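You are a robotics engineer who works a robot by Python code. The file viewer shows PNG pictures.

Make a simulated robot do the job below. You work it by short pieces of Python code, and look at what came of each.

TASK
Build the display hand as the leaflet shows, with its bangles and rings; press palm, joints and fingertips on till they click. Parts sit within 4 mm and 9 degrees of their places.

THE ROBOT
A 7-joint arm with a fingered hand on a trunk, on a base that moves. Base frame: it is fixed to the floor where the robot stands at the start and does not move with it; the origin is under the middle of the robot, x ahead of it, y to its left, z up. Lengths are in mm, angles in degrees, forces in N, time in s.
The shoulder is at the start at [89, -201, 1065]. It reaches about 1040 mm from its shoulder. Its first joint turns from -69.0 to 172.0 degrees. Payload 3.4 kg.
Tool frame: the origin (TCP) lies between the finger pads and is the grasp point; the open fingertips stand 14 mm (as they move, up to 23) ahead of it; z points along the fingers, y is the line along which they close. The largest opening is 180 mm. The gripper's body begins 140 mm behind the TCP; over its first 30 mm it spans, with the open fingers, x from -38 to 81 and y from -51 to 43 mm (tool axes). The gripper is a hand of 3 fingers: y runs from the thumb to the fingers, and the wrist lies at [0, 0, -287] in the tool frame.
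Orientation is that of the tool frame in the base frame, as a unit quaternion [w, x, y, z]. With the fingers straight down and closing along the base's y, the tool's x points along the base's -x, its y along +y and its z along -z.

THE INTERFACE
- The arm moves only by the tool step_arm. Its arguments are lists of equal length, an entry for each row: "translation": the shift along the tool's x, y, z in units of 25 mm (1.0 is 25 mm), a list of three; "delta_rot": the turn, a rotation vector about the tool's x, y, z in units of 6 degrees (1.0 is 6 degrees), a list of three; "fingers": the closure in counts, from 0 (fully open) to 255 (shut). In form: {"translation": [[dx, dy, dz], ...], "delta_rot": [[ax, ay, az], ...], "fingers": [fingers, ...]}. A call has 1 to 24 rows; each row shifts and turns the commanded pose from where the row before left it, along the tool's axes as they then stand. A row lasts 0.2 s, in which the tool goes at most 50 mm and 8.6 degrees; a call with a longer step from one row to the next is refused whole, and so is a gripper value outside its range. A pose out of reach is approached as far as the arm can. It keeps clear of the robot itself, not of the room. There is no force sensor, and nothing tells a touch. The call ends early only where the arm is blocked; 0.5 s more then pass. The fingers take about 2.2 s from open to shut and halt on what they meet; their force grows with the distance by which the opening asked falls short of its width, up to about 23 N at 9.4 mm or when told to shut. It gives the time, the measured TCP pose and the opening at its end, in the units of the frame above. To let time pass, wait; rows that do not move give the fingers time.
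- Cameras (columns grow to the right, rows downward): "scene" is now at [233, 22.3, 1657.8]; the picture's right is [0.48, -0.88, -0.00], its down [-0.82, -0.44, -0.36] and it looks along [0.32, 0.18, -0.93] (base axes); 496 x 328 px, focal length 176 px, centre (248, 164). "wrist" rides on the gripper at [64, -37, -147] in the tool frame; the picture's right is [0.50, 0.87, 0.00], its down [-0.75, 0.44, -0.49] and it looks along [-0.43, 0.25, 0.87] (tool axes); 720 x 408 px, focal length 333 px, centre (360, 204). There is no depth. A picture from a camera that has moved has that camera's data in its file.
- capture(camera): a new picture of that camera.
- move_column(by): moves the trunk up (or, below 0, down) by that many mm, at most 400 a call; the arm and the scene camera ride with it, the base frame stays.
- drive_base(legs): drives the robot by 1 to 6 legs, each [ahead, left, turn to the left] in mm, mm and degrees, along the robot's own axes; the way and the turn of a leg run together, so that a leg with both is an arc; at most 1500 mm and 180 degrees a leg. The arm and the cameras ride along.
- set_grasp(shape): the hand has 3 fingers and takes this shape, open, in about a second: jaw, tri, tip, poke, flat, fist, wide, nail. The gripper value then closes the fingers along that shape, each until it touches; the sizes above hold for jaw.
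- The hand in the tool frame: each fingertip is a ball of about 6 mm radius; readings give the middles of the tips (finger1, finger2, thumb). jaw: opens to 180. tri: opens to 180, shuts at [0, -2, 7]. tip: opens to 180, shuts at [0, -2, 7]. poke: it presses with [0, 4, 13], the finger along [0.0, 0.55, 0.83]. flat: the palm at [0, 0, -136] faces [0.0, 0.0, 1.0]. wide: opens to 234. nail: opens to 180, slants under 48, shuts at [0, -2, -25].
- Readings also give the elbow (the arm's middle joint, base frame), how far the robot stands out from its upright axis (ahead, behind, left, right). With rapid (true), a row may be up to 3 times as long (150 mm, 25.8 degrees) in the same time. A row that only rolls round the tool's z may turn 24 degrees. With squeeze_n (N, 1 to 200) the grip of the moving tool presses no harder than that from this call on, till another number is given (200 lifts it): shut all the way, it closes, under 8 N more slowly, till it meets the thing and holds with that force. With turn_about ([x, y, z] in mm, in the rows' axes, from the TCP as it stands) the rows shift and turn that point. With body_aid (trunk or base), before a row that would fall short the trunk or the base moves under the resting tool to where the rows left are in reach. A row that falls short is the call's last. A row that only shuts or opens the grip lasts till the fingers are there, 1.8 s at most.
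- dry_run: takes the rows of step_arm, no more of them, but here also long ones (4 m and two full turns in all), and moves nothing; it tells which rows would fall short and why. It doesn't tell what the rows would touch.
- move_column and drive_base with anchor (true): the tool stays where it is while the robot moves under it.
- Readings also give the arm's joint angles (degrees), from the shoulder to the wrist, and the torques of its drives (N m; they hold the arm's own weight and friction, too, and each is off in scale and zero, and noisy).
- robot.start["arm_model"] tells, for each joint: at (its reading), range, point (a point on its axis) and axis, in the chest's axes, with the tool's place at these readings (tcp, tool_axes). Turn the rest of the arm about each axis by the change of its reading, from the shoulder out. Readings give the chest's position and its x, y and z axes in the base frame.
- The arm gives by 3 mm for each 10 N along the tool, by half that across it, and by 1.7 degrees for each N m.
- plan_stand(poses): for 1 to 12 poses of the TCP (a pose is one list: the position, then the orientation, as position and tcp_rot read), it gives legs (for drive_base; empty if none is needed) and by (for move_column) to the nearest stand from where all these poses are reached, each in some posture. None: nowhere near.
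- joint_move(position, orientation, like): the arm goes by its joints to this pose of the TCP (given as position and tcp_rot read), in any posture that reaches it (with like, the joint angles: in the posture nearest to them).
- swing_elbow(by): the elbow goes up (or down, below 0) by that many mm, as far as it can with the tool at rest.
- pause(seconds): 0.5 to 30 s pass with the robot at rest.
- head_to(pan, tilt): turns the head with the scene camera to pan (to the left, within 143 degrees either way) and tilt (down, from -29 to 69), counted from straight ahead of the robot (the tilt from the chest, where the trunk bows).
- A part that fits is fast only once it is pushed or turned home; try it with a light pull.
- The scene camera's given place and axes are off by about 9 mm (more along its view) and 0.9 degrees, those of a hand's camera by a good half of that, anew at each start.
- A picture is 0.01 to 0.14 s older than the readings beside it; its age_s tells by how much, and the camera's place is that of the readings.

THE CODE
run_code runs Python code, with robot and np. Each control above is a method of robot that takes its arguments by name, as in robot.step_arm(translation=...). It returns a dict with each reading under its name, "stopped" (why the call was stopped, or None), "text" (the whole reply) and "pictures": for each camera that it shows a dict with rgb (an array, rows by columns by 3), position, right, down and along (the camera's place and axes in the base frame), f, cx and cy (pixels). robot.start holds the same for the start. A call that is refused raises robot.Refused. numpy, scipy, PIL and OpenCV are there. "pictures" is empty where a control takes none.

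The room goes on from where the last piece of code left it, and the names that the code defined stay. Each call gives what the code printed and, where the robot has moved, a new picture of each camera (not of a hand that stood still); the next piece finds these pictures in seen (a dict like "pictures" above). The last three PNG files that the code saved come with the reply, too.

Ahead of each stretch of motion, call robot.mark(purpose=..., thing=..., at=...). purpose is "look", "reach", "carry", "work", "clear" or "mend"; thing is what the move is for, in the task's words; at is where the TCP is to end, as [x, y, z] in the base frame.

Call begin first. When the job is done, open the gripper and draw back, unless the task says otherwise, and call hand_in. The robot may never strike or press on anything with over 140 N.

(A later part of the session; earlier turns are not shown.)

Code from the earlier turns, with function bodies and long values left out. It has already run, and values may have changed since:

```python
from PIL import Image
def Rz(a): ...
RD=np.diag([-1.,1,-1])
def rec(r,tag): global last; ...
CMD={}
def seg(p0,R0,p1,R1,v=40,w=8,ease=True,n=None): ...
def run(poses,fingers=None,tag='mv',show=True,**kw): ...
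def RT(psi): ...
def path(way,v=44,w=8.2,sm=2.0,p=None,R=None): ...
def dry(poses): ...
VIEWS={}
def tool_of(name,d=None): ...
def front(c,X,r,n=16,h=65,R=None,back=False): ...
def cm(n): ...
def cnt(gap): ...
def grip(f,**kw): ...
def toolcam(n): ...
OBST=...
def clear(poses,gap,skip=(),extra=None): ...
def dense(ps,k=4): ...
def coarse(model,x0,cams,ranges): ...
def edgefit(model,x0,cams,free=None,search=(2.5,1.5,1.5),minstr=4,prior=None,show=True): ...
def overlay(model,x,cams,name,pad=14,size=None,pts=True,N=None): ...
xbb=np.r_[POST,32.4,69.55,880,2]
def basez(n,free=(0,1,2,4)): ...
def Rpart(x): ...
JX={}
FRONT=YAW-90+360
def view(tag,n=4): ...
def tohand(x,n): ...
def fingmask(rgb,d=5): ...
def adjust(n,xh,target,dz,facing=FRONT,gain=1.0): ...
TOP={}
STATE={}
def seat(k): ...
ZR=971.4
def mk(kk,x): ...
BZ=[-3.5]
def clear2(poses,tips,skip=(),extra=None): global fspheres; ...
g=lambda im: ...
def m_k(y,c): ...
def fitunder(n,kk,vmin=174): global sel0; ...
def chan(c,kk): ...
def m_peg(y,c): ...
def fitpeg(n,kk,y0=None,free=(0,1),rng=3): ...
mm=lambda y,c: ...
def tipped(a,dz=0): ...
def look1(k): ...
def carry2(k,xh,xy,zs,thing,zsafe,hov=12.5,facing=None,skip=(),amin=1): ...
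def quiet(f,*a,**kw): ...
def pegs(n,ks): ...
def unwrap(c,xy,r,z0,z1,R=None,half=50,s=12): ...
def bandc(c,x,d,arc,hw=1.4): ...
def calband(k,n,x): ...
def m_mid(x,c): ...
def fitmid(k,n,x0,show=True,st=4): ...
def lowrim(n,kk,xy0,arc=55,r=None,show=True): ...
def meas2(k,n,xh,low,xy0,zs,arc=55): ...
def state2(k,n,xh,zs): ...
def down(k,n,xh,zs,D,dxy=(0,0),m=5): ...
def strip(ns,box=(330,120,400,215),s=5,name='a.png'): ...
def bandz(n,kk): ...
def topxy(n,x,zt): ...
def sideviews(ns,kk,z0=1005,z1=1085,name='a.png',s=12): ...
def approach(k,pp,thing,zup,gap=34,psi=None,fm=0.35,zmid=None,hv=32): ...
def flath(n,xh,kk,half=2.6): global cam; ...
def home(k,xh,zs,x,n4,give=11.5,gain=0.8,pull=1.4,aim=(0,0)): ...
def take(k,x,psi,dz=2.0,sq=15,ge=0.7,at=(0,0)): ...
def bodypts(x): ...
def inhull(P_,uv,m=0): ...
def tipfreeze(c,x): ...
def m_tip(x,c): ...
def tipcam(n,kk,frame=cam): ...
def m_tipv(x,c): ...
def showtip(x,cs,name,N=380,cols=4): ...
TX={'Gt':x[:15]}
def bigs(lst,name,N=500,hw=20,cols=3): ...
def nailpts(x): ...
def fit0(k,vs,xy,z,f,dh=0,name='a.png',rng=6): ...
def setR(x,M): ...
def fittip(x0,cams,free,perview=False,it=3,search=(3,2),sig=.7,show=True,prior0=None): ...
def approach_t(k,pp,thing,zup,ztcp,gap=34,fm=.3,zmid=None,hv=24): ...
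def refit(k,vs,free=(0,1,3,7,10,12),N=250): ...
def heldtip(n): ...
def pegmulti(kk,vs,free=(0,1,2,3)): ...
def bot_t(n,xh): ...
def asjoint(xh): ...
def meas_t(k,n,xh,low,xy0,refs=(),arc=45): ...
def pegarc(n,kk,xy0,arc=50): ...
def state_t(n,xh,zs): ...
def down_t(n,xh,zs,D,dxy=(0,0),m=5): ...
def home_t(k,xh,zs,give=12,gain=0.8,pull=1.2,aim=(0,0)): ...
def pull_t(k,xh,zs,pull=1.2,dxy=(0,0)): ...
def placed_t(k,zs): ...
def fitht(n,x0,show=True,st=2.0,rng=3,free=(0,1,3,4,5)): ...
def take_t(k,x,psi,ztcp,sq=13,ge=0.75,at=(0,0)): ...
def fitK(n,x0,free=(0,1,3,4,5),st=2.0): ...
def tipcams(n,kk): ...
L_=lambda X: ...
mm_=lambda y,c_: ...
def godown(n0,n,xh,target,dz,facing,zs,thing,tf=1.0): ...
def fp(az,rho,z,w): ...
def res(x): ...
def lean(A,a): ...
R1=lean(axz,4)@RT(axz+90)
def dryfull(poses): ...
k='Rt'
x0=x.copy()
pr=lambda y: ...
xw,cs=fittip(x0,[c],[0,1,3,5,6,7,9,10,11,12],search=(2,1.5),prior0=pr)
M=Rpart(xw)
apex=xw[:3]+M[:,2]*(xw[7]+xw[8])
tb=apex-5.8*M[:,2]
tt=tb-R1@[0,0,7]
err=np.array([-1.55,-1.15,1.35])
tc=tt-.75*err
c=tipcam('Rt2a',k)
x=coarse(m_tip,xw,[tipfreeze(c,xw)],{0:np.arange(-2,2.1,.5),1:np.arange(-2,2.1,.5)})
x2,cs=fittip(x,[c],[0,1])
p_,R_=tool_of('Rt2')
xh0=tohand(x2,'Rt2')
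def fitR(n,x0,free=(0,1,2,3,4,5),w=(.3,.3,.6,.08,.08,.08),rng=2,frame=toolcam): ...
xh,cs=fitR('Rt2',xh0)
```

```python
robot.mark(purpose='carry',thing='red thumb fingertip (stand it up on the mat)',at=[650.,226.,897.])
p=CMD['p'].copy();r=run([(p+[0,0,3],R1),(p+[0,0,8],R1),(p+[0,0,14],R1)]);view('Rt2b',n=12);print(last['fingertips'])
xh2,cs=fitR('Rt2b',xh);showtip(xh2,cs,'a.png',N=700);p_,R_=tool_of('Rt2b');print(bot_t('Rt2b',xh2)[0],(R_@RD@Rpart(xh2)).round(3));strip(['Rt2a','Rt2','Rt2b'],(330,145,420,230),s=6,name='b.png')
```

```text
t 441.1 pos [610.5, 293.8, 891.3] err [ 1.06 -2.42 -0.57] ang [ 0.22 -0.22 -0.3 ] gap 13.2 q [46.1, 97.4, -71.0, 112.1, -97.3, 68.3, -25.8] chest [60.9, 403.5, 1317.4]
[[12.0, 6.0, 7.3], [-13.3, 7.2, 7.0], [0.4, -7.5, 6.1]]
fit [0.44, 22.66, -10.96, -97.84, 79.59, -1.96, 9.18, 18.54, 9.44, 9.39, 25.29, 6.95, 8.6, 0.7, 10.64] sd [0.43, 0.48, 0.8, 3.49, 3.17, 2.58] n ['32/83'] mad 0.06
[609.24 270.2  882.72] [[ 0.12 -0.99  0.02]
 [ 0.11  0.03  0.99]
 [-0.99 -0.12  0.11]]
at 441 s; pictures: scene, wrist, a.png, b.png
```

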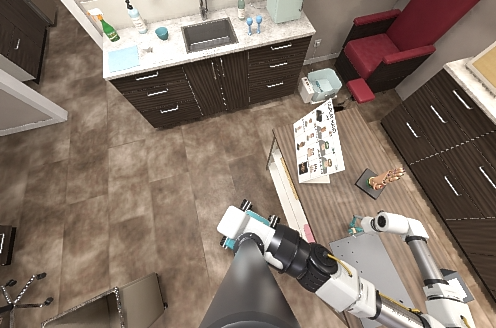

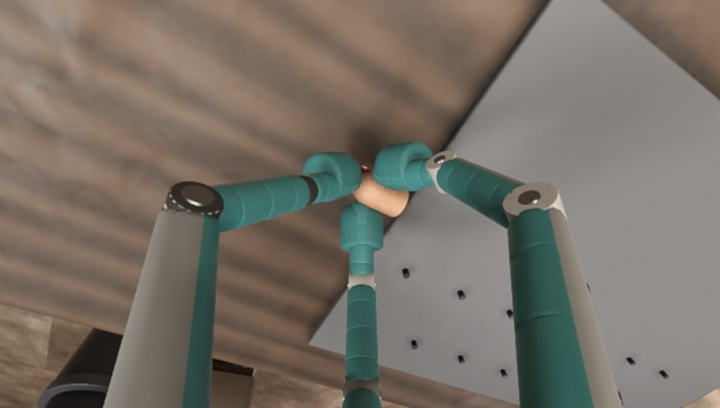

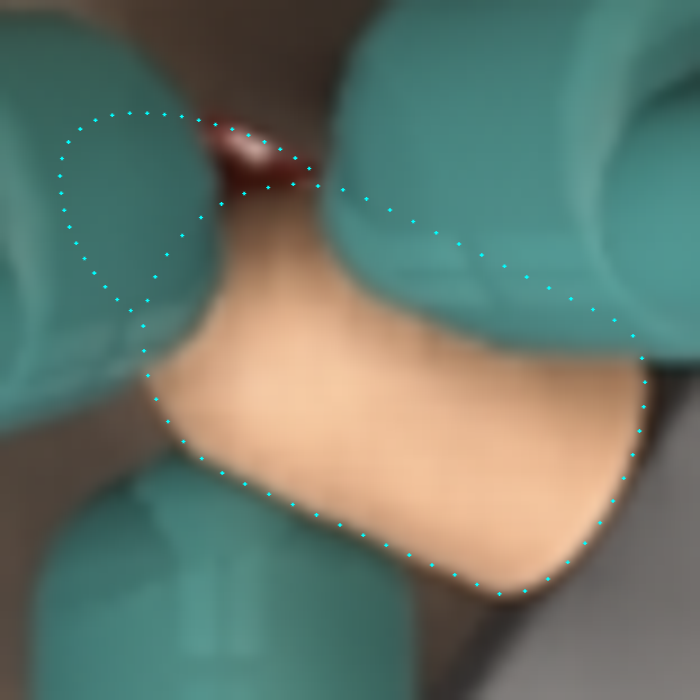

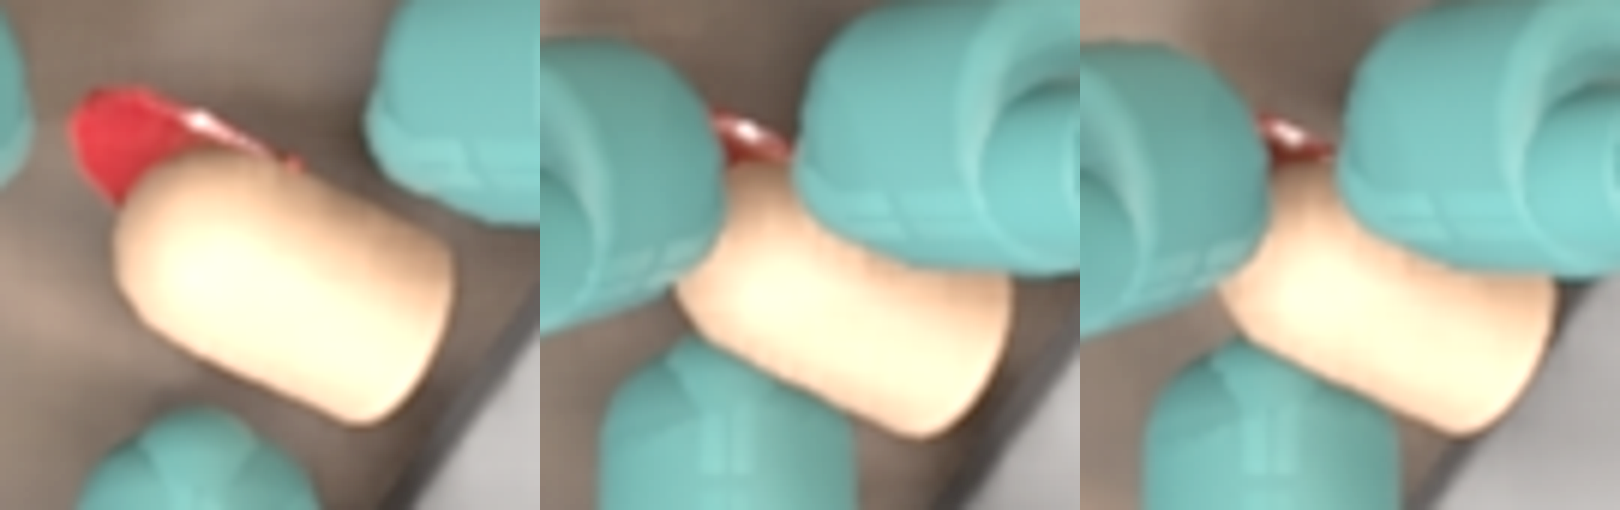

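```python
xh=xh2.copy();xh[4]=81.5;xh[:3]=[.5,22.5,-10.7];xh[3]=-101
lam=74;R2=lean(270,lam)@RT(180)
def low(p,R,x):return (p+bodypts(x)@(R@RD).T)[:,2].min()
def hand_s(rho=(15,15,8)):
    S=[]
    for az,r_ in zip((30,150,270),rho):
        kr=57+.3*(r_-12);dj=37.7+.85*(r_-12)
        for a,z_,rad in[(r_,-7,6.5),(r_+8,1,10.5),(r_+12,6,10.5),(dj,24.6,8),((dj+kr)/2,48,8),(kr,72,10),(kr-10,105,11)]:S.append([*(Rz(az)@[a,0,z_]),rad])
    return np.array(S+[[0,0,150,47],[0,0,190,50],[0,0,240,50],[0,0,290,55],[-64,-37,155,25]])
def lowhand(p,R,rho=(15,15,8)):
    S=hand_s(rho);X=p+S[:,:3]@(R@RD).T;h=X[:,2]-S[:,3]-869;return round(h.min(),1),int(h.argmin())
P2=np.array([650,228,900.]);P2[2]+=869-low(P2,R2,xh);print('contact TCP',P2,lowhand(P2,R2),lowhand(P2,R2,(22,22,20)),'part axis',(R2@RD@Rpart(xh))[:,2].round(3))
ps=path([(CMD['p']+[0,0,14],lean(270,8)@RT(180),15),(np.r_[635,250,912],lean(270,40)@RT(180)),(P2+[0,0,12],lean(270,68)@RT(180)),(P2+[0,0,6],R2,8)],w=7.5)
print(len(ps),[(round(low(p,R,xh)-869,1),lowhand(p,R)[0]) for p,R in ps]);d=dry(ps+[(P2-[0,0,3],R2)]);print(d);assert d.startswith('every')
r=run(ps);view('Rt3',n=12);print(last['fingertips'],last['elbow'])
xh3,cs=fitR('Rt3',xh);showtip(xh3,cs,'a.png',N=700);p_,R_=tool_of('Rt3');print(bot_t('Rt3',xh3),low(p_,R_,xh3)-869,p_-CMD['p'])
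```

```text
contact TCP [650.  228.  894.8] (np.float64(4.0), 2) (np.float64(0.6), 2) part axis [0.02 0.13 0.99]
13 [(np.float64(6.0), np.float64(11.1)), (np.float64(9.9), np.float64(16.8)), (np.float64(13.1), np.float64(21.5)), (np.float64(13.5), np.float64(23.2)), (np.float64(13.3), np.float64(24.0)), (np.float64(13.4), np.float64(24.9)), (np.float64(13.6), np.float64(25.4)), (np.float64(13.0), np.float64(23.9)), (np.float64(11.8), np.float64(21.6)), (np.float64(11.1), np.float64(19.4)), (np.float64(9.7), np.float64(16.2)), (np.float64(7.4), np.float64(12.0)), (np.float64(6.0), np.float64(10.0))]
every row is in reach
t 445.1 pos [649.8, 225.9, 901.6] err [-0.2 -2.1  0.8] ang [-0.01 -0.34 -0.12] gap 12.5 q [64.8, 96.0, -146.5, 80.4, 37.8, 78.0, -166.3] chest [61.0, 401.0, 1321.8]
[[11.2, 5.8, 7.7], [-13.3, 7.2, 7.0], [0.3, -7.2, 5.8]] [474.5, 0.2, 1308.9]
fit [0.83, 22.84, -11.68, -100.2, 78.33, -1.02, 9.18, 18.54, 9.44, 9.39, 25.29, 6.95, 8.6, 0.7, 10.64] sd [0.63, 0.52, 1.11, 3.59, 3.33, 2.72] n ['30/83'] mad 0.08
(array([648.36, 231.29, 876.23]), np.float64(80.24863972032094), array([0.46, 4.33])) 6.5361374906678975 [-0.94 -1.65  0.61]
at 445 s; pictures: scene, wrist, a.png
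```

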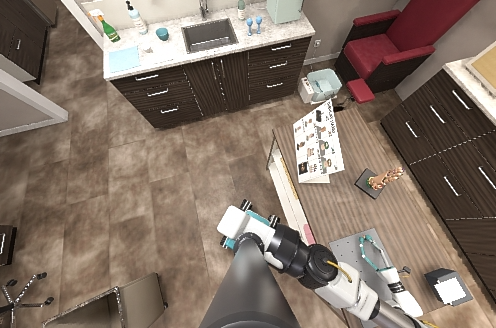

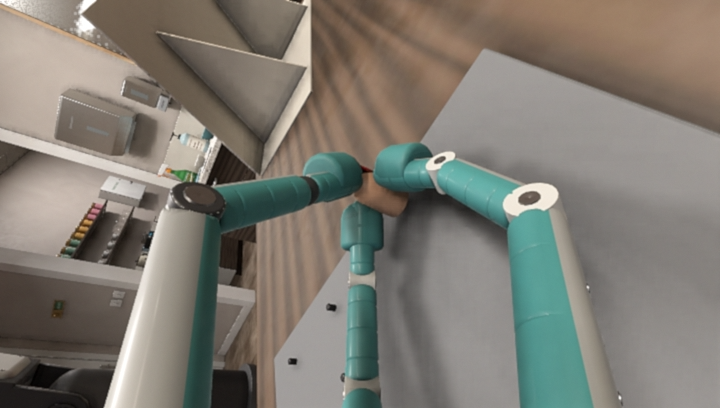

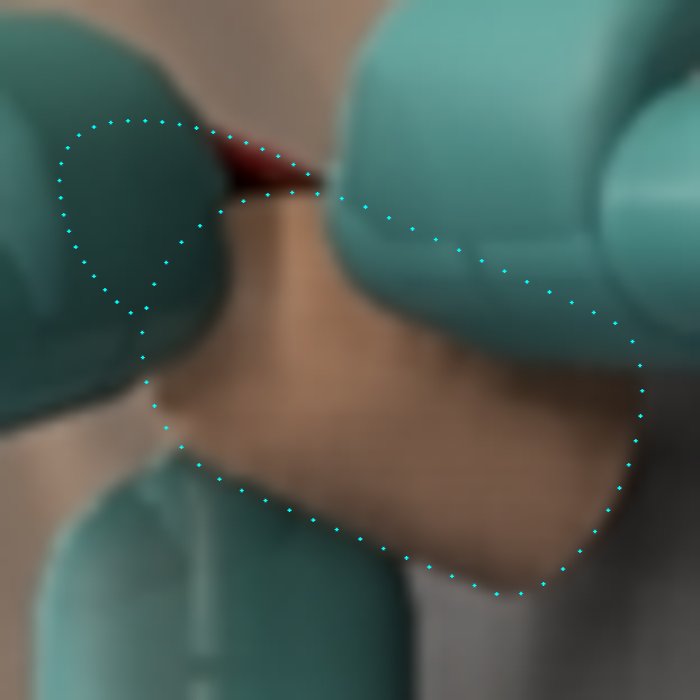

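```python
pc=np.r_[P2[:2],893.9];r=run(seg(CMD['p'],R2,pc,R2,n=3));view('Rt4',n=12);print(last['fingertips'],last['joint torques'])
xh4,cs=fitR('Rt4',xh3);p_,R_=tool_of('Rt4');print(bot_t('Rt4',xh4),low(p_,R_,xh4)-869,p_-CMD['p']);strip(['Rt3','Rt4'],(330,135,450,250),s=6)
```

```text
t 446.1 pos [650.5, 225.1, 893.8] err [ 0.5 -2.9 -0.1] ang [ 0.06 -0.34 -0.12] gap 13.0 q [63.0, 94.3, -146.8, 79.5, 39.9, 79.3, -167.7] chest [60.7, 401.0, 1321.8]
[[11.2, 5.8, 7.7], [-13.3, 7.2, 7.0], [0.5, -8.0, 5.6]] [-0.23, 15.0, 1.79, -3.81, 0.28, 0.24, 0.07]
fit [1.19, 23.12, -12.66, -94.91, 81.64, 0.16, 9.18, 18.54, 9.44, 9.39, 25.29, 6.95, 8.6, 0.7, 10.64] sd [0.56, 0.46, 1.06, 2.92, 4.17, 2.93] n ['34/83'] mad 0.09
(array([648.53, 230.88, 868.67]), np.float64(84.80399290105014), array([-0.39,  7.51])) -1.5379239186582936 [-0.43 -2.97  0.47]
at 446 s; pictures: scene, wrist, a.png
```

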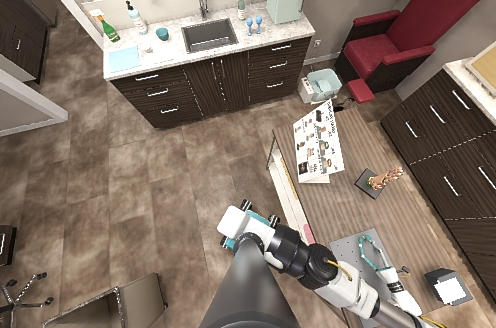

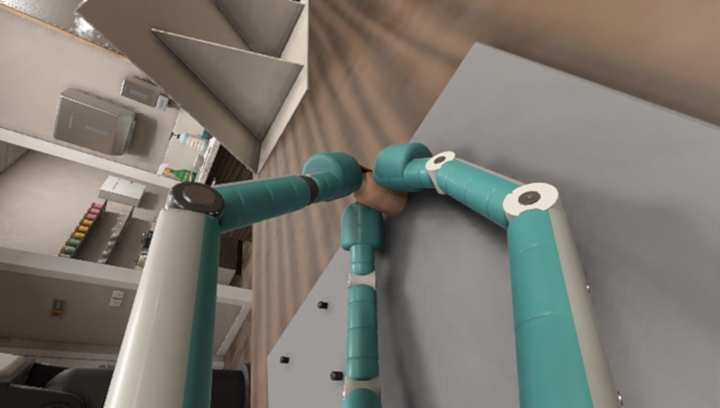

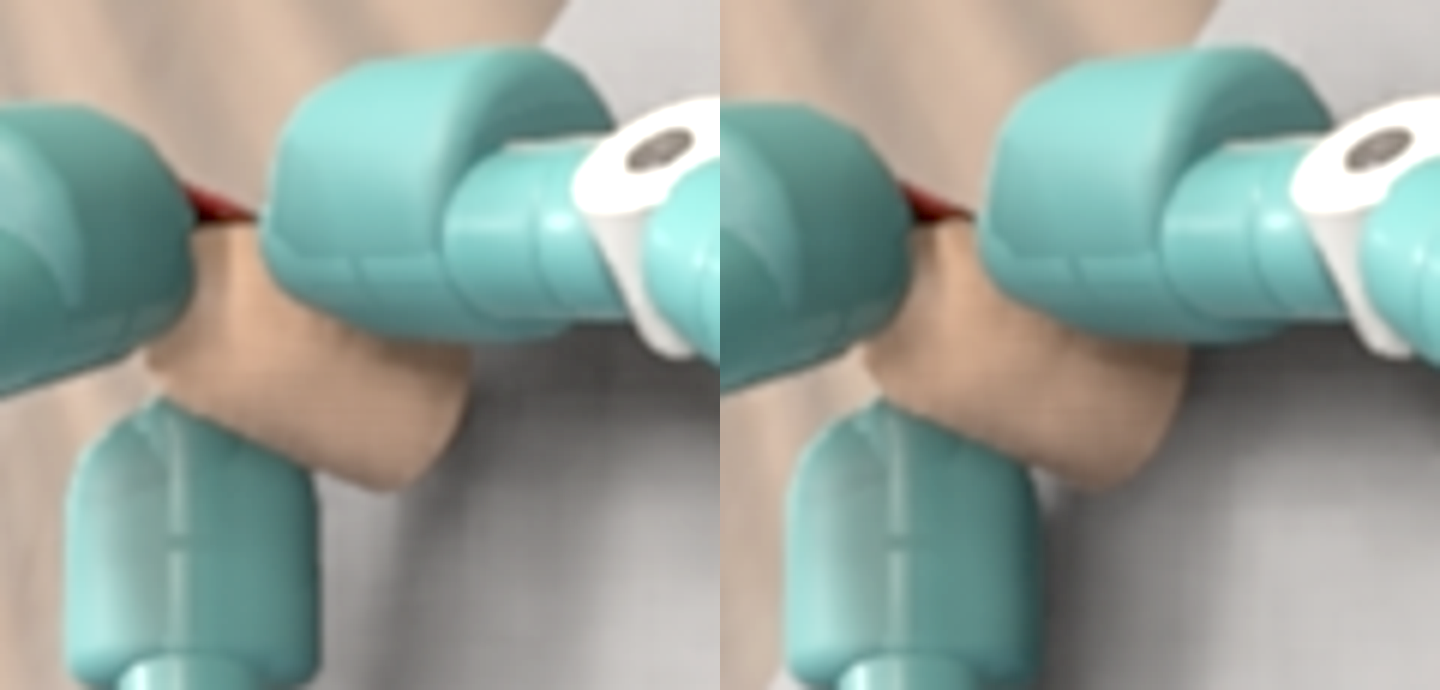

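```python
robot.mark(purpose='clear',thing='red thumb fingertip',at=[648.,231.,925.])
r=run([(pc+[0,0,.4],R2),(pc+[0,0,.8],R2),(pc+[0,0,1.6],R2),(pc+[0,0,2.6],R2)],[cnt(12),cnt(20),cnt(27),cnt(33)]);view('Rt5',n=12);print(last['fingertips'])
xs0=xh4.copy();xs0[:6]=[648.5,231,869,82,0,0];c=tipcam('Rt5',k);x=coarse(m_tip,xs0,[tipfreeze(c,xs0)],{0:np.arange(-4,4.1,.8),1:np.arange(-4,4.1,.8)});xs1,cs=fittip(x,[c],[0,1,3],search=(2,1.5));showtip(xs1,cs,'a.png',N=700)
```

```text
t 447.9 pos [650.2, 227.2, 897.0] err [ 0.2 -0.8  0.5] ang [-0.01 -0.34 -0.12] gap 32.8 q [63.2, 95.0, -146.0, 80.0, 39.0, 78.6, -167.0] chest [60.9, 401.0, 1321.8]
[[19.9, 11.2, 7.1], [-19.1, 10.7, 7.5], [0.1, -22.7, 7.2]]
fit [648.23, 231.38, 869.0, 88.73, 0.0, 0.0, 9.18, 18.54, 9.44, 9.39, 25.29, 6.95, 8.6, 0.7, 10.64] sd [0.09, 0.13, 1.62] n ['71/83'] mad 0.21
at 448 s; pictures: scene, wrist, a.png
```

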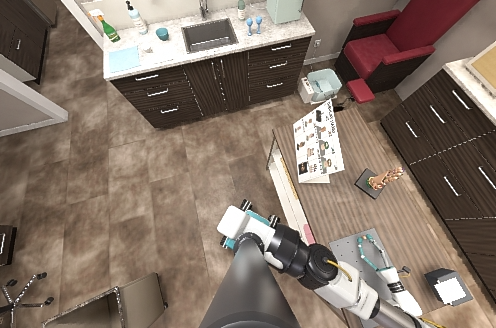

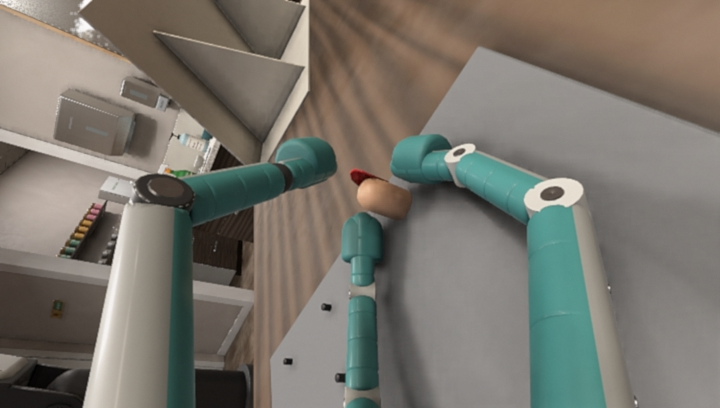

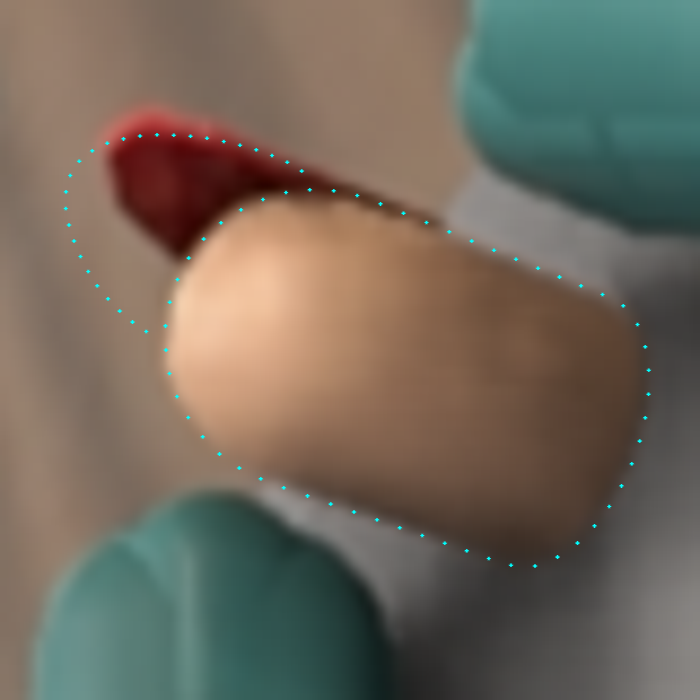

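```python
x=xs1.copy();x[3]=62;x[10:13]=[22,6.9,11]
x1_=x.copy();xs2,cs=fittip(x,[c],[0,1,3,10,12],search=(2.5,1.5),prior0=lambda y:(y[6:15]-x1_[6:15])*.3);showtip(xs2,cs,'a.png',N=700)
```

```text
fit [648.14, 231.35, 869.0, 73.59, 0.0, 0.0, 9.18, 18.54, 9.44, 9.39, 13.2, 6.9, 19.34, 0.7, 10.64] sd [0.09, 0.14, 1.51, 2.07, 2.13] n ['75/77'] mad 0.20
at 448 s; pictures: a.png
```

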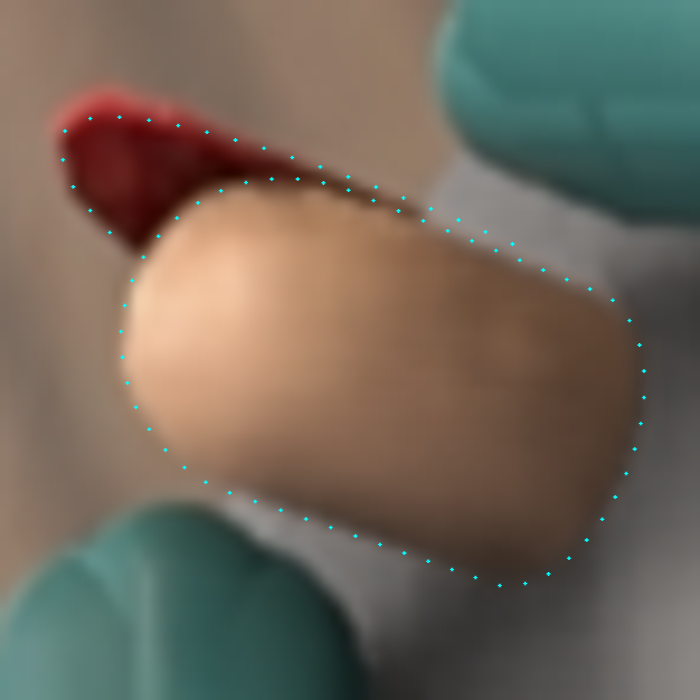

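```python
xs2[10:13]=[21.5,6.9,11.5];xs2[3]=69;TX['Rt']=xs2.copy();psi=189.
OBST['Rt']=[(*xs2[:2],9.3,897),(*(xs2[:2]+7*(Rz(70)@[1,0,0])[:2]),6,903)]
tgt=np.r_[xs2[:2]+[0,1.2],914]
ps=path([(np.r_[650,228.5,903],lean(270,66)@RT(180)),(np.r_[649,231,914],lean(270,30)@RT(184)),(tgt,RT(psi))],w=8)
d=dry(ps+[(tgt-[0,0,22],RT(psi))]);cl=clear(dense(ps),34);print(len(ps),d,cl,[lowhand(p,R,(22,22,22))[0] for p,R in ps]);assert d.startswith('every') and cl[0][0][0]>1
robot.mark(purpose='reach',thing='red thumb fingertip',at=[float(xs2[0]),float(xs2[1]),893.])
r=run(ps,cnt(35));view('Rt6',n=12)
c=tipcam('Rt6',k);x=coarse(m_tip,xs2,[tipfreeze(c,xs2)],{0:np.arange(-4,4.1,.8),1:np.arange(-4,4.1,.8)});x=coarse(m_tip,x,[tipfreeze(c,x)],{3:np.arange(-16,16.1,4),0:[-.4,0,.4],1:[-.4,0,.4]});x1_=x.copy()
xw_,cs=fittip(x,[c],[0,1,3,10,11,12],search=(2,1.5),prior0=lambda y:(y[6:15]-x1_[6:15])*.3);showtip(xw_,cs,'a.png',N=700);print(tool_of('Rt6')[0]-CMD['p'])
```

```text
12 every row is in reach [((4.6, 0), 'Rt'), ((20.0, 0), 'pins'), ((158.8, 0), 'cal')] [np.float64(4.2), np.float64(8.7), np.float64(13.0), np.float64(16.2), np.float64(19.8), np.float64(23.5), np.float64(25.9), np.float64(27.3), np.float64(28.5), np.float64(29.9), np.float64(31.1), np.float64(31.5)]
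t 450.8 pos [648.2, 230.7, 917.2] err [ 0.06 -1.85  3.2 ] ang [ 0.01 -0.11 -0.05] gap 34.6 q [-17.0, 127.7, -47.8, 109.3, -44.6, 24.1, -74.8] chest [60.8, 402.8, 1321.2]
fit [647.7, 232.98, 869.0, 56.58, 0.0, 0.0, 9.18, 18.54, 9.44, 9.39, 23.61, 6.98, 11.34, 0.7, 10.64] sd [0.07, 0.07, 1.02, 0.28, 0.15, 0.22] n ['93/95'] mad 0.14
[ 0.32 -0.95  3.08]
at 451 s; pictures: scene, wrist, a.png
```

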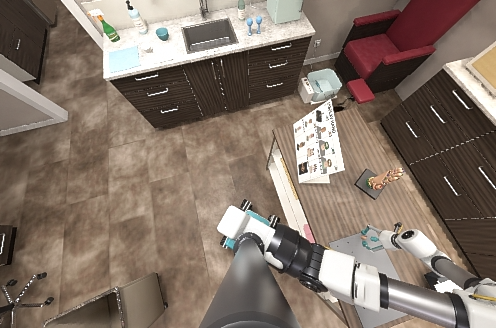

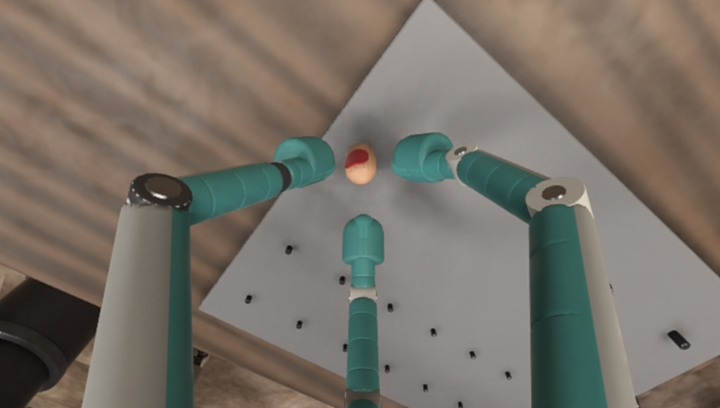

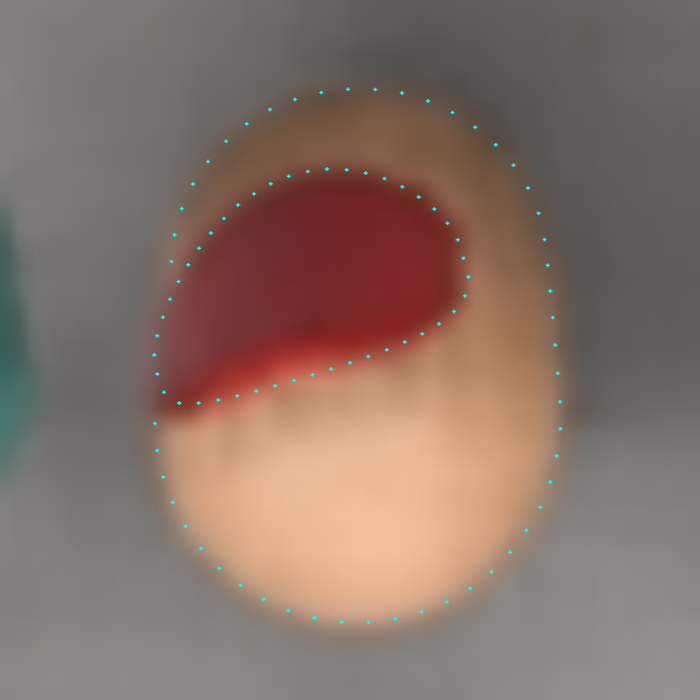

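```python
print(last['elbow']);psi=62.4+xw_[3]-FRONT+360;psi%=360;print(psi)
err=tool_of('Rt6')[0]-CMD['p'];t=np.r_[xw_[:2]-.75*np.array([.2,-1.4]),891.2]-Rz(psi)@[.3,-.6,0]
ps=path([(np.r_[t[:2],906],RT(psi-0),12),(t,RT(psi),10)])
print(dry(ps+[(t+[0,0,60],RT(psi)),(np.r_[720,380,1080],RT(120)),(np.r_[seat('R'),1050],RT(62.4)),(np.r_[seat('R'),1010],RT(62.4))]))
r=run(ps);view('Rt7a',n=10);zt=tool_of('Rt7a')[0][2];print('z',zt,tool_of('Rt7a')[0]-CMD['p'])
xh=tohand(xw_,'Rt7a');print('was at',xh[:4]);xh[4:6]=0
x0,c0=fitR('Rt7a',xh,free=(0,1,3));print(x0[:4]);showtip(x0,c0,'a.png',N=600)
```

```text
[508.7, 127.9, 1522.3]
176.58316804312796
every row is in reach
t 452.9 pos [648.1, 233.1, 892.1] err [ 0.28 -0.31  0.9 ] ang [-0.24 -0.22 -0.02] gap 34.6 q [-23.2, 127.2, -45.7, 108.7, -41.2, 19.9, -64.7] chest [60.9, 402.9, 1321.3]
z 892.5984735345897 [-0.18 -1.06  1.4 ]
was at [   0.06   -0.71  -23.6  -119.99]
fit [0.36, -0.95, -23.6, -119.89, 0.0, 0.0, 9.18, 18.54, 9.44, 9.39, 23.61, 6.98, 11.34, 0.7, 10.64] sd [0.06, 0.05, 0.79] n ['91/92'] mad 0.10
[   0.36   -0.95  -23.6  -119.89]
at 453 s; pictures: scene, wrist, a.png
```

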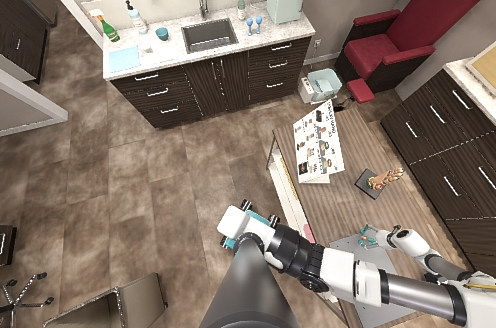

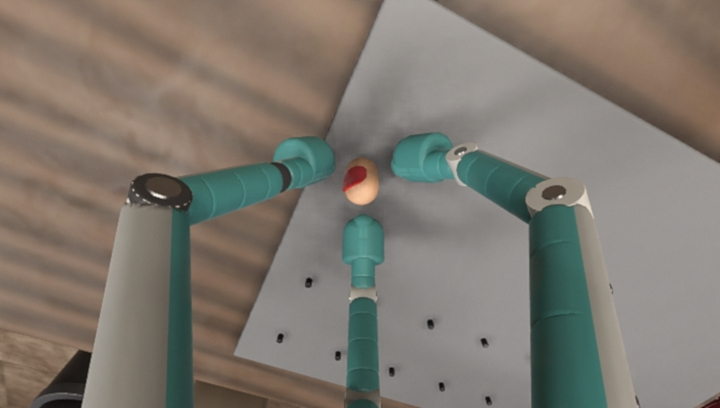

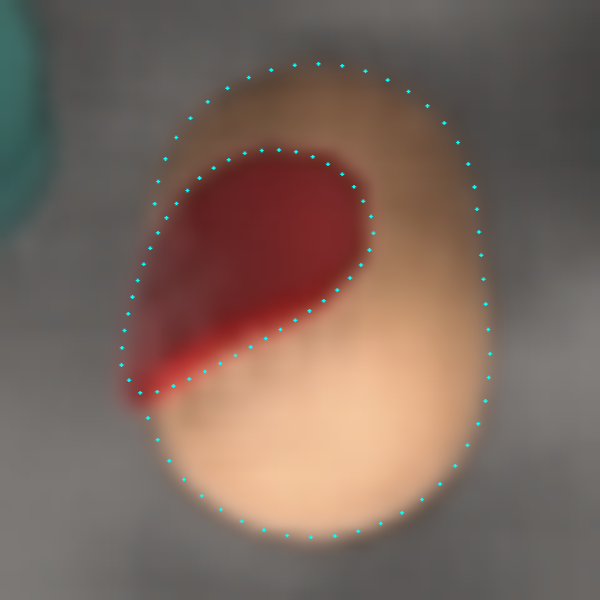

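```python
x0[2]=869-892.3;x0,c0=fitR('Rt7a',x0,free=(0,1,3,7,10,11,12))
r=grip(255,squeeze_n=13);view('Rt7',n=12)
xh,cc=fitht('Rt7',x0);xhb,cb=fitR('Rt7',x0,free=(0,1,3,4,5))
Image.fromarray(np.hstack([overlay(m_tip,a,[{**b,'rgb':g(b['rgb'])}],None,size=30,N=700) for a,b in[(xh,cc),(xhb,cb[0])]])).save('a.png')
```

```text
fit [0.43, -0.9, -23.3, -118.62, 0.0, 0.0, 9.18, 18.03, 9.44, 9.39, 23.0, 7.28, 11.18, 0.7, 10.64] sd [0.12, 0.09, 1.02, 0.27, 0.36, 0.17, 0.23] n ['91/92'] mad 0.11
t 454.4 pos [647.5, 230.9, 892.7] err [-0.32 -2.51  1.5 ] ang [-0.24 -0.22 -0.02] gap 14.9 q [-23.2, 127.1, -45.8, 108.6, -41.3, 20.0, -64.8] chest [60.9, 402.9, 1321.2]
tips [[11.1, 6.3, 6.4], [-13.1, 7.1, 6.5], [-0.7, -11.0, 6.1]]
fit [1.13, 1.71, -23.3, -113.45, -2.53, 3.25, 9.18, 18.03, 9.44, 9.39, 23.0, 7.28, 11.18, 0.7, 10.64] sd [0.39, 0.36, 0.91, 1.01, 1.44] n ['21/46', '28/44'] mad 0.19
fit [1.11, 1.64, -23.3, -114.69, -2.84, 3.4, 9.18, 18.03, 9.44, 9.39, 23.0, 7.28, 11.18, 0.7, 10.64] sd [0.45, 0.36, 0.93, 1.04, 1.55] n ['53/91'] mad 0.17
at 454 s; pictures: scene, wrist, a.png
```

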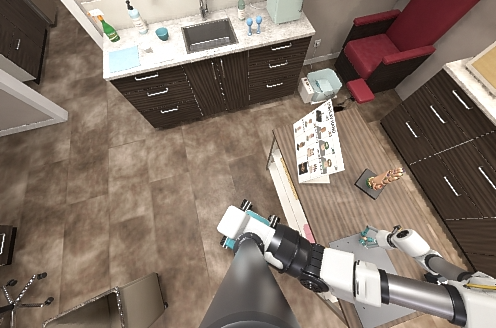

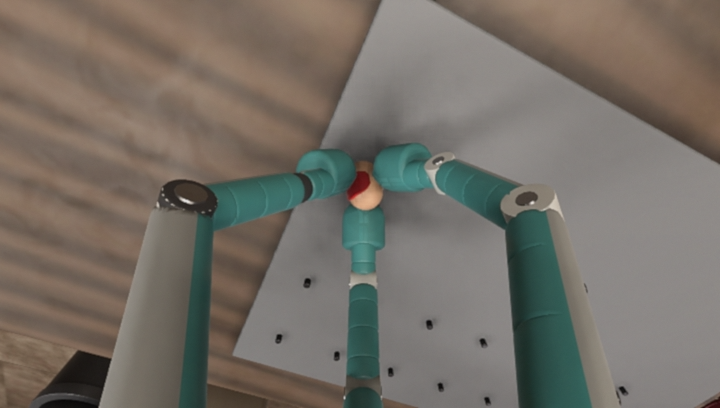

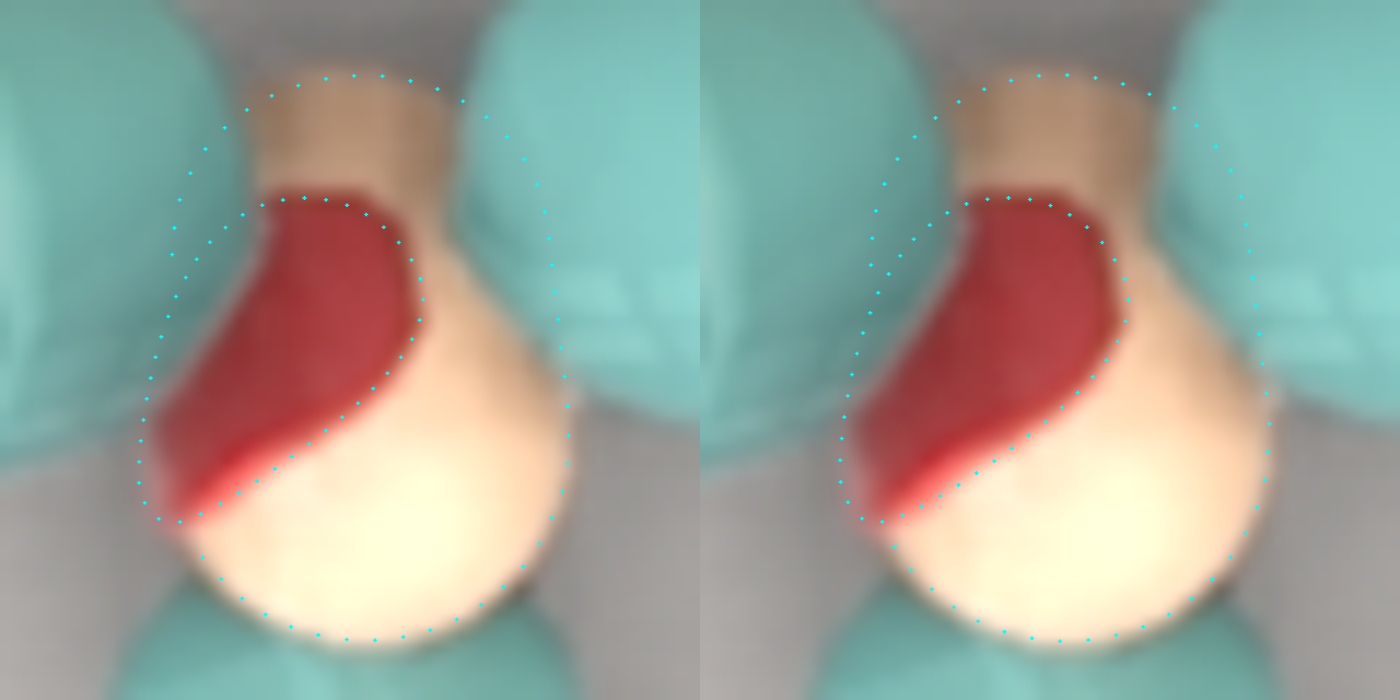

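```python
xh=xhb.copy();xh[4:6]*=.6;xh[3]=-115;zs=TOP['Rb']
r=carry2(k,asjoint(xh),seat('R')+[0,.9],zs,'red thumb fingertip',1032,hov=13.5,facing=302.4,skip=['Rb'],amin=1.0)
print(last['fingertips'],last['elbow'])
x3,cs=fitR('Rt3',xh,free=(0,1,3,4,5));showtip(x3,cs,'a.png',N=700);print(bot_t('Rt3',x3),(basez('Rt3')-xbb)[[0,1,4]])
```

```text
psi 57.4 21 every row is in reach [((3.8, 79), 'Kb'), ((4.6, 71), 'Kt'), ((4.7, 79), 'Km')] [((2.1, 0), 'palm'), ((3.8, 0), 'Kb'), ((4.6, 0), 'Kt')]
t 459.0 pos [781.6, 460.9, 1038.7] err [ 0.88 -1.24  0.81] ang [ 0.28 -0.17 -0.12] gap 15.5 q [-38.2, 135.5, -6.4, 81.0, -33.0, 52.5, 64.4] chest [61.3, 404.5, 1322.2]
[[11.1, 6.3, 6.4], [-13.1, 7.1, 6.5], [-0.7, -11.0, 6.1]] [546.0, 239.8, 1512.4]
fit [0.83, 2.49, -23.3, -116.17, -1.24, 5.71, 9.18, 18.03, 9.44, 9.39, 23.0, 7.28, 11.18, 0.7, 10.64] sd [0.31, 0.34, 0.9, 0.91, 1.05] n ['56/91'] mad 0.16
(array([ 779.59,  463.95, 1015.24]), np.float64(301.21041442374417), array([2.18, 2.53])) [ 2.34  1.32 -3.88]
at 459 s; pictures: scene, wrist, a.png
```

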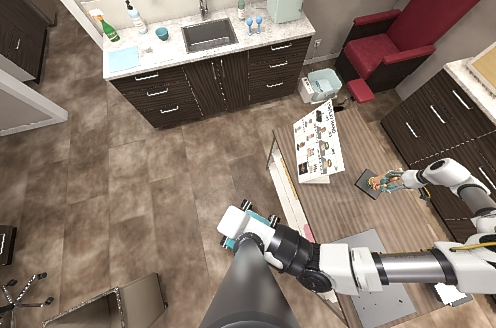

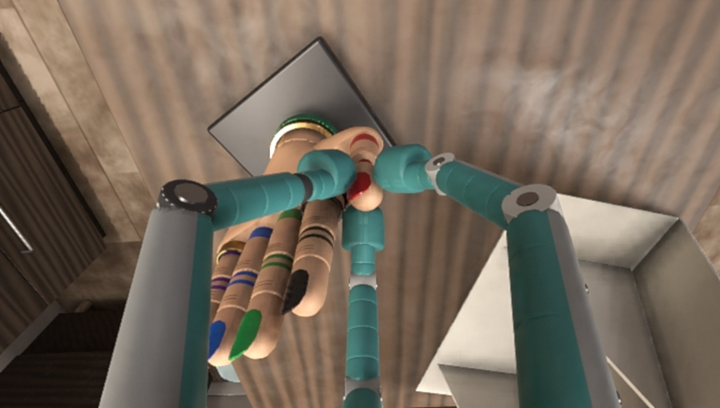

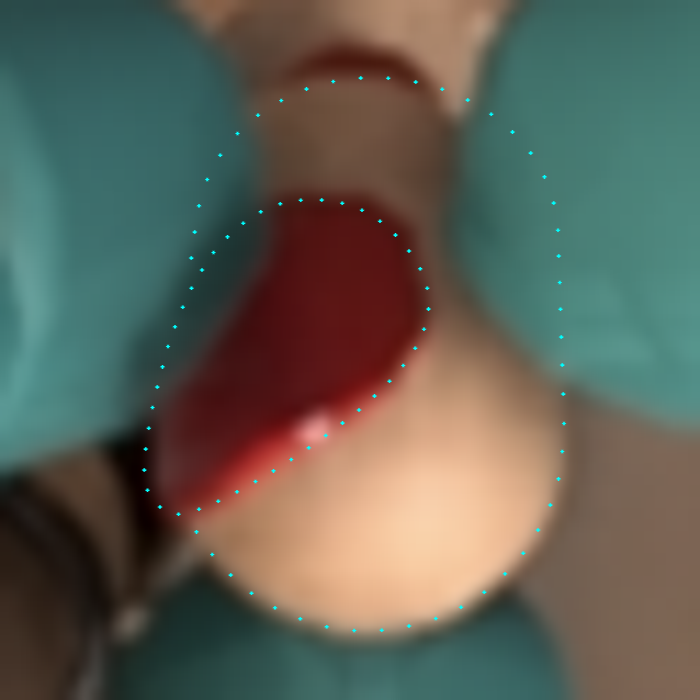

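```python
B=bot_t('Rt3',x3)[0];xp=pegarc('Rt3','Rb',seat('R')+[0,-.5],arc=45);print(xp,'offset',xp[:2]-B[:2],'seat',seat('R'))
xs,m,cc=lowrim('Rt3','Rb',seat('R')+[0,-.5],arc=45,show=False);print('rim',xs)
p_,R_=tool_of('Rt3');L_=lambda X:RD@R_.T@(X-p_);cb=cs[0]
mm_=lambda y,c_:m_tip(x3,c_)+[front(c_,L_(xp[:3]),JX['Rb'][6]-.25,18,45),front(c_,L_(xp[:3]),4.72,10,45),front(c_,L_(np.r_[seat('R'),ZR]),JX['Rb'][6],18,70)]
Image.fromarray(np.hstack([overlay(mm_,x3,[{**cb,'rgb':g(cb['rgb'])}],None,N=800,pad=12,pts=pt) for pt in(True,False)])).save('a.png');print(p_-CMD['p'],JX['Rb'])
```

```text
[ 780.94  464.39 1001.2 ] offset [1.35 0.44] seat [779.81 464.13]
rim [ 781.38  463.38 1001.2 ]
[ 0.56 -1.43  0.51] [553.48 243.69 898.47 236.8   -0.21   0.07   9.45  28.82   4.72   2.6    9.3    0.8 ]
at 459 s; pictures: a.png
```

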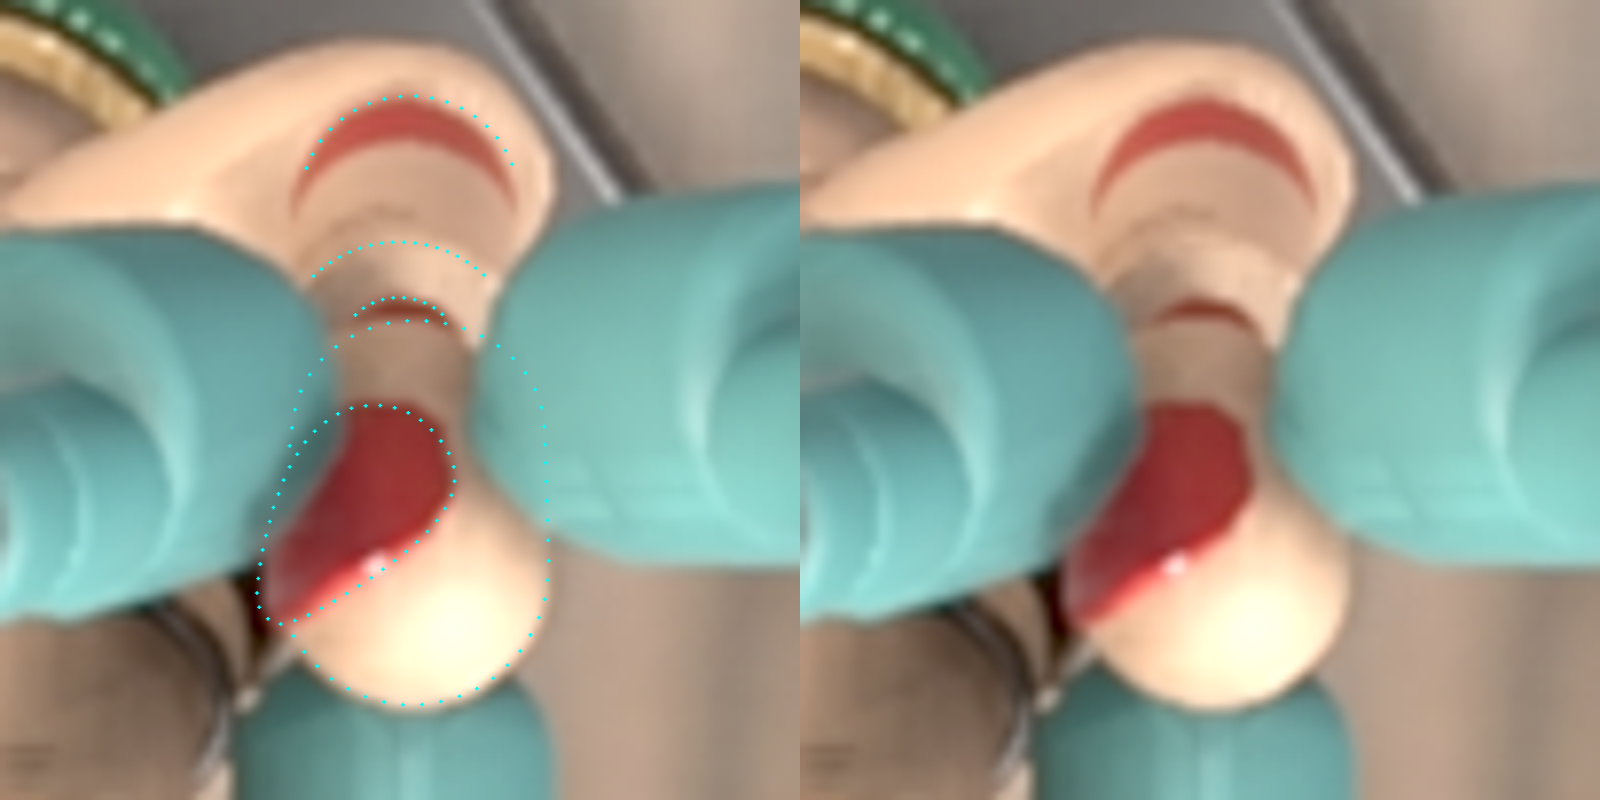

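```python
BZ[0]=basez('Rt3')[4]-880;print(BZ)
xh=x3.copy();y=xh.copy();y[4:6]*=.9;tg=B[:2]+[1.0,.3]
for dz in(-11.5,-16):
    pn,Rn=adjust('Rt3',asjoint(y),tg,dz,facing=302.4);print(pn,clear2([(pn+[.6,-1.3,.5],Rn)],last['fingertips'],skip=['Rt','Rb']),clear([(pn+[.6,-1.3,.5],Rn)],33,skip=['Rt','Rb']))
x=godown('Rt3','Rt4',xh,tg,-11.2,302.4,zs,'red thumb fingertip',tf=.9);z4=STATE['zt'];strip(['Rt3','Rt4'])
```

```text
[np.float64(-3.8757026512366792)]
[ 781.01  461.66 1026.31] [((3.2, 0), 'Kb'), ((3.2, 0), 'palm'), ((4.0, 0), 'Kt')] [((3.8, 0), 'Kb'), ((3.9, 0), 'palm'), ((4.7, 0), 'Km')]
[ 781.01  461.66 1021.81] [((1.5, 0), 'palm'), ((3.2, 0), 'Kb'), ((4.0, 0), 'Kt')] [((2.0, 0), 'palm'), ((3.8, 0), 'Kb'), ((4.7, 0), 'Km')]
[  0.28  -0.48 -11.27]
Rt4 tool z 1030.20 give 3.59 (read 4.0) err [ 0.1 -1.6] | in hand dxy [0.32 0.18] slip 0.65 | facing 302.4 tilt [2.4 1.3] | gap 6.35 | off [-2.57  1.18] if seated [-2.38  5.15] tq [15.08, 17.7, 5.33]
at 460 s; pictures: scene, wrist, a.png
```

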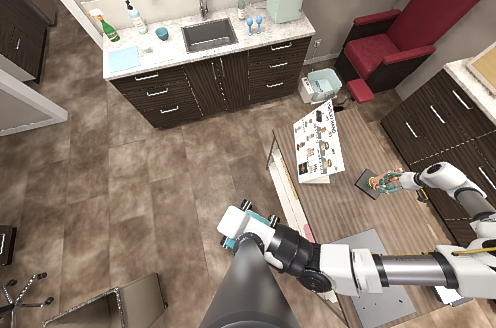

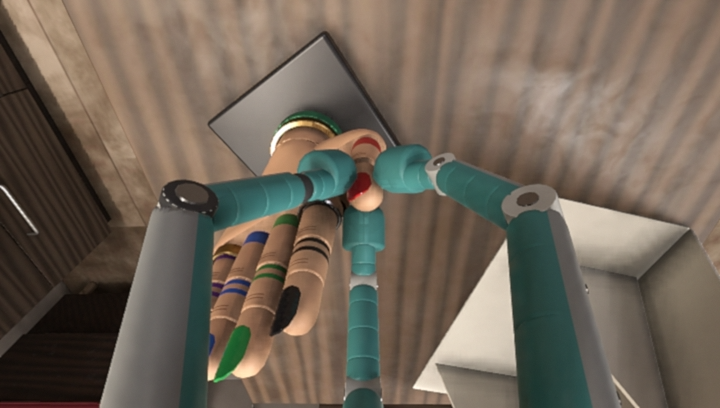

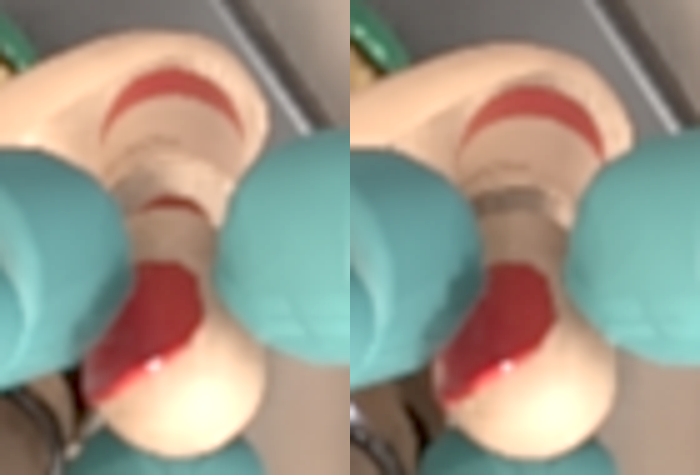

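```python
x4,cs=fitR('Rt4',xh,free=(0,1,3,4,5));B4=bot_t('Rt4',x4);print(B4)
xs,m,cc=lowrim('Rt4','Rb',seat('R')+[1,0],arc=45,show=False);print('rim',xs)
p_,R_=tool_of('Rt4');L_=lambda X:RD@R_.T@(X-p_);cb=cs[0]
c=chan(cm('Rt4'),'Rb');c['mask']=fingmask(c['col'],3);mband=lambda x,c:[front(c,x[:3],9.45,24,65)]
for n in('Rt3','Rt4'):
    c=chan(cm(n),'Rb');c['mask']=fingmask(c['col'],3);print(n,edgefit(mband,np.r_[seat('R')+[.5,0],ZR],[c],free=[0,1],search=(1.5,1),minstr=2,show=False))
mm_=lambda y,c_:m_tip(x4,c_)+[front(c_,L_(xs[:3]),JX['Rb'][6]-.25,18,45),front(c_,L_(np.r_[seat('R'),ZR]),JX['Rb'][6],18,70)]
Image.fromarray(np.hstack([overlay(mm_,x4,[{**cb,'rgb':g(cb['rgb'])}],None,N=800,pad=12,pts=pt) for pt in(True,False)])).save('a.png')
```

```text
fit [1.43, 2.65, -23.3, -116.09, -1.65, 4.32, 9.18, 18.03, 9.44, 9.39, 23.0, 7.28, 11.18, 0.7, 10.64] sd [0.32, 0.3, 0.85, 0.79, 1.04] n ['52/91'] mad 0.13
(array([ 780.26,  464.52, 1007.55]), np.float64(302.3596564731081), array([-0.67,  0.03]))
rim [ 781.98  463.46 1001.2 ]
Rt3 [780.41 464.48 971.4 ]
Rt4 [780.77 465.   971.4 ]
at 460 s; pictures: a.png
```

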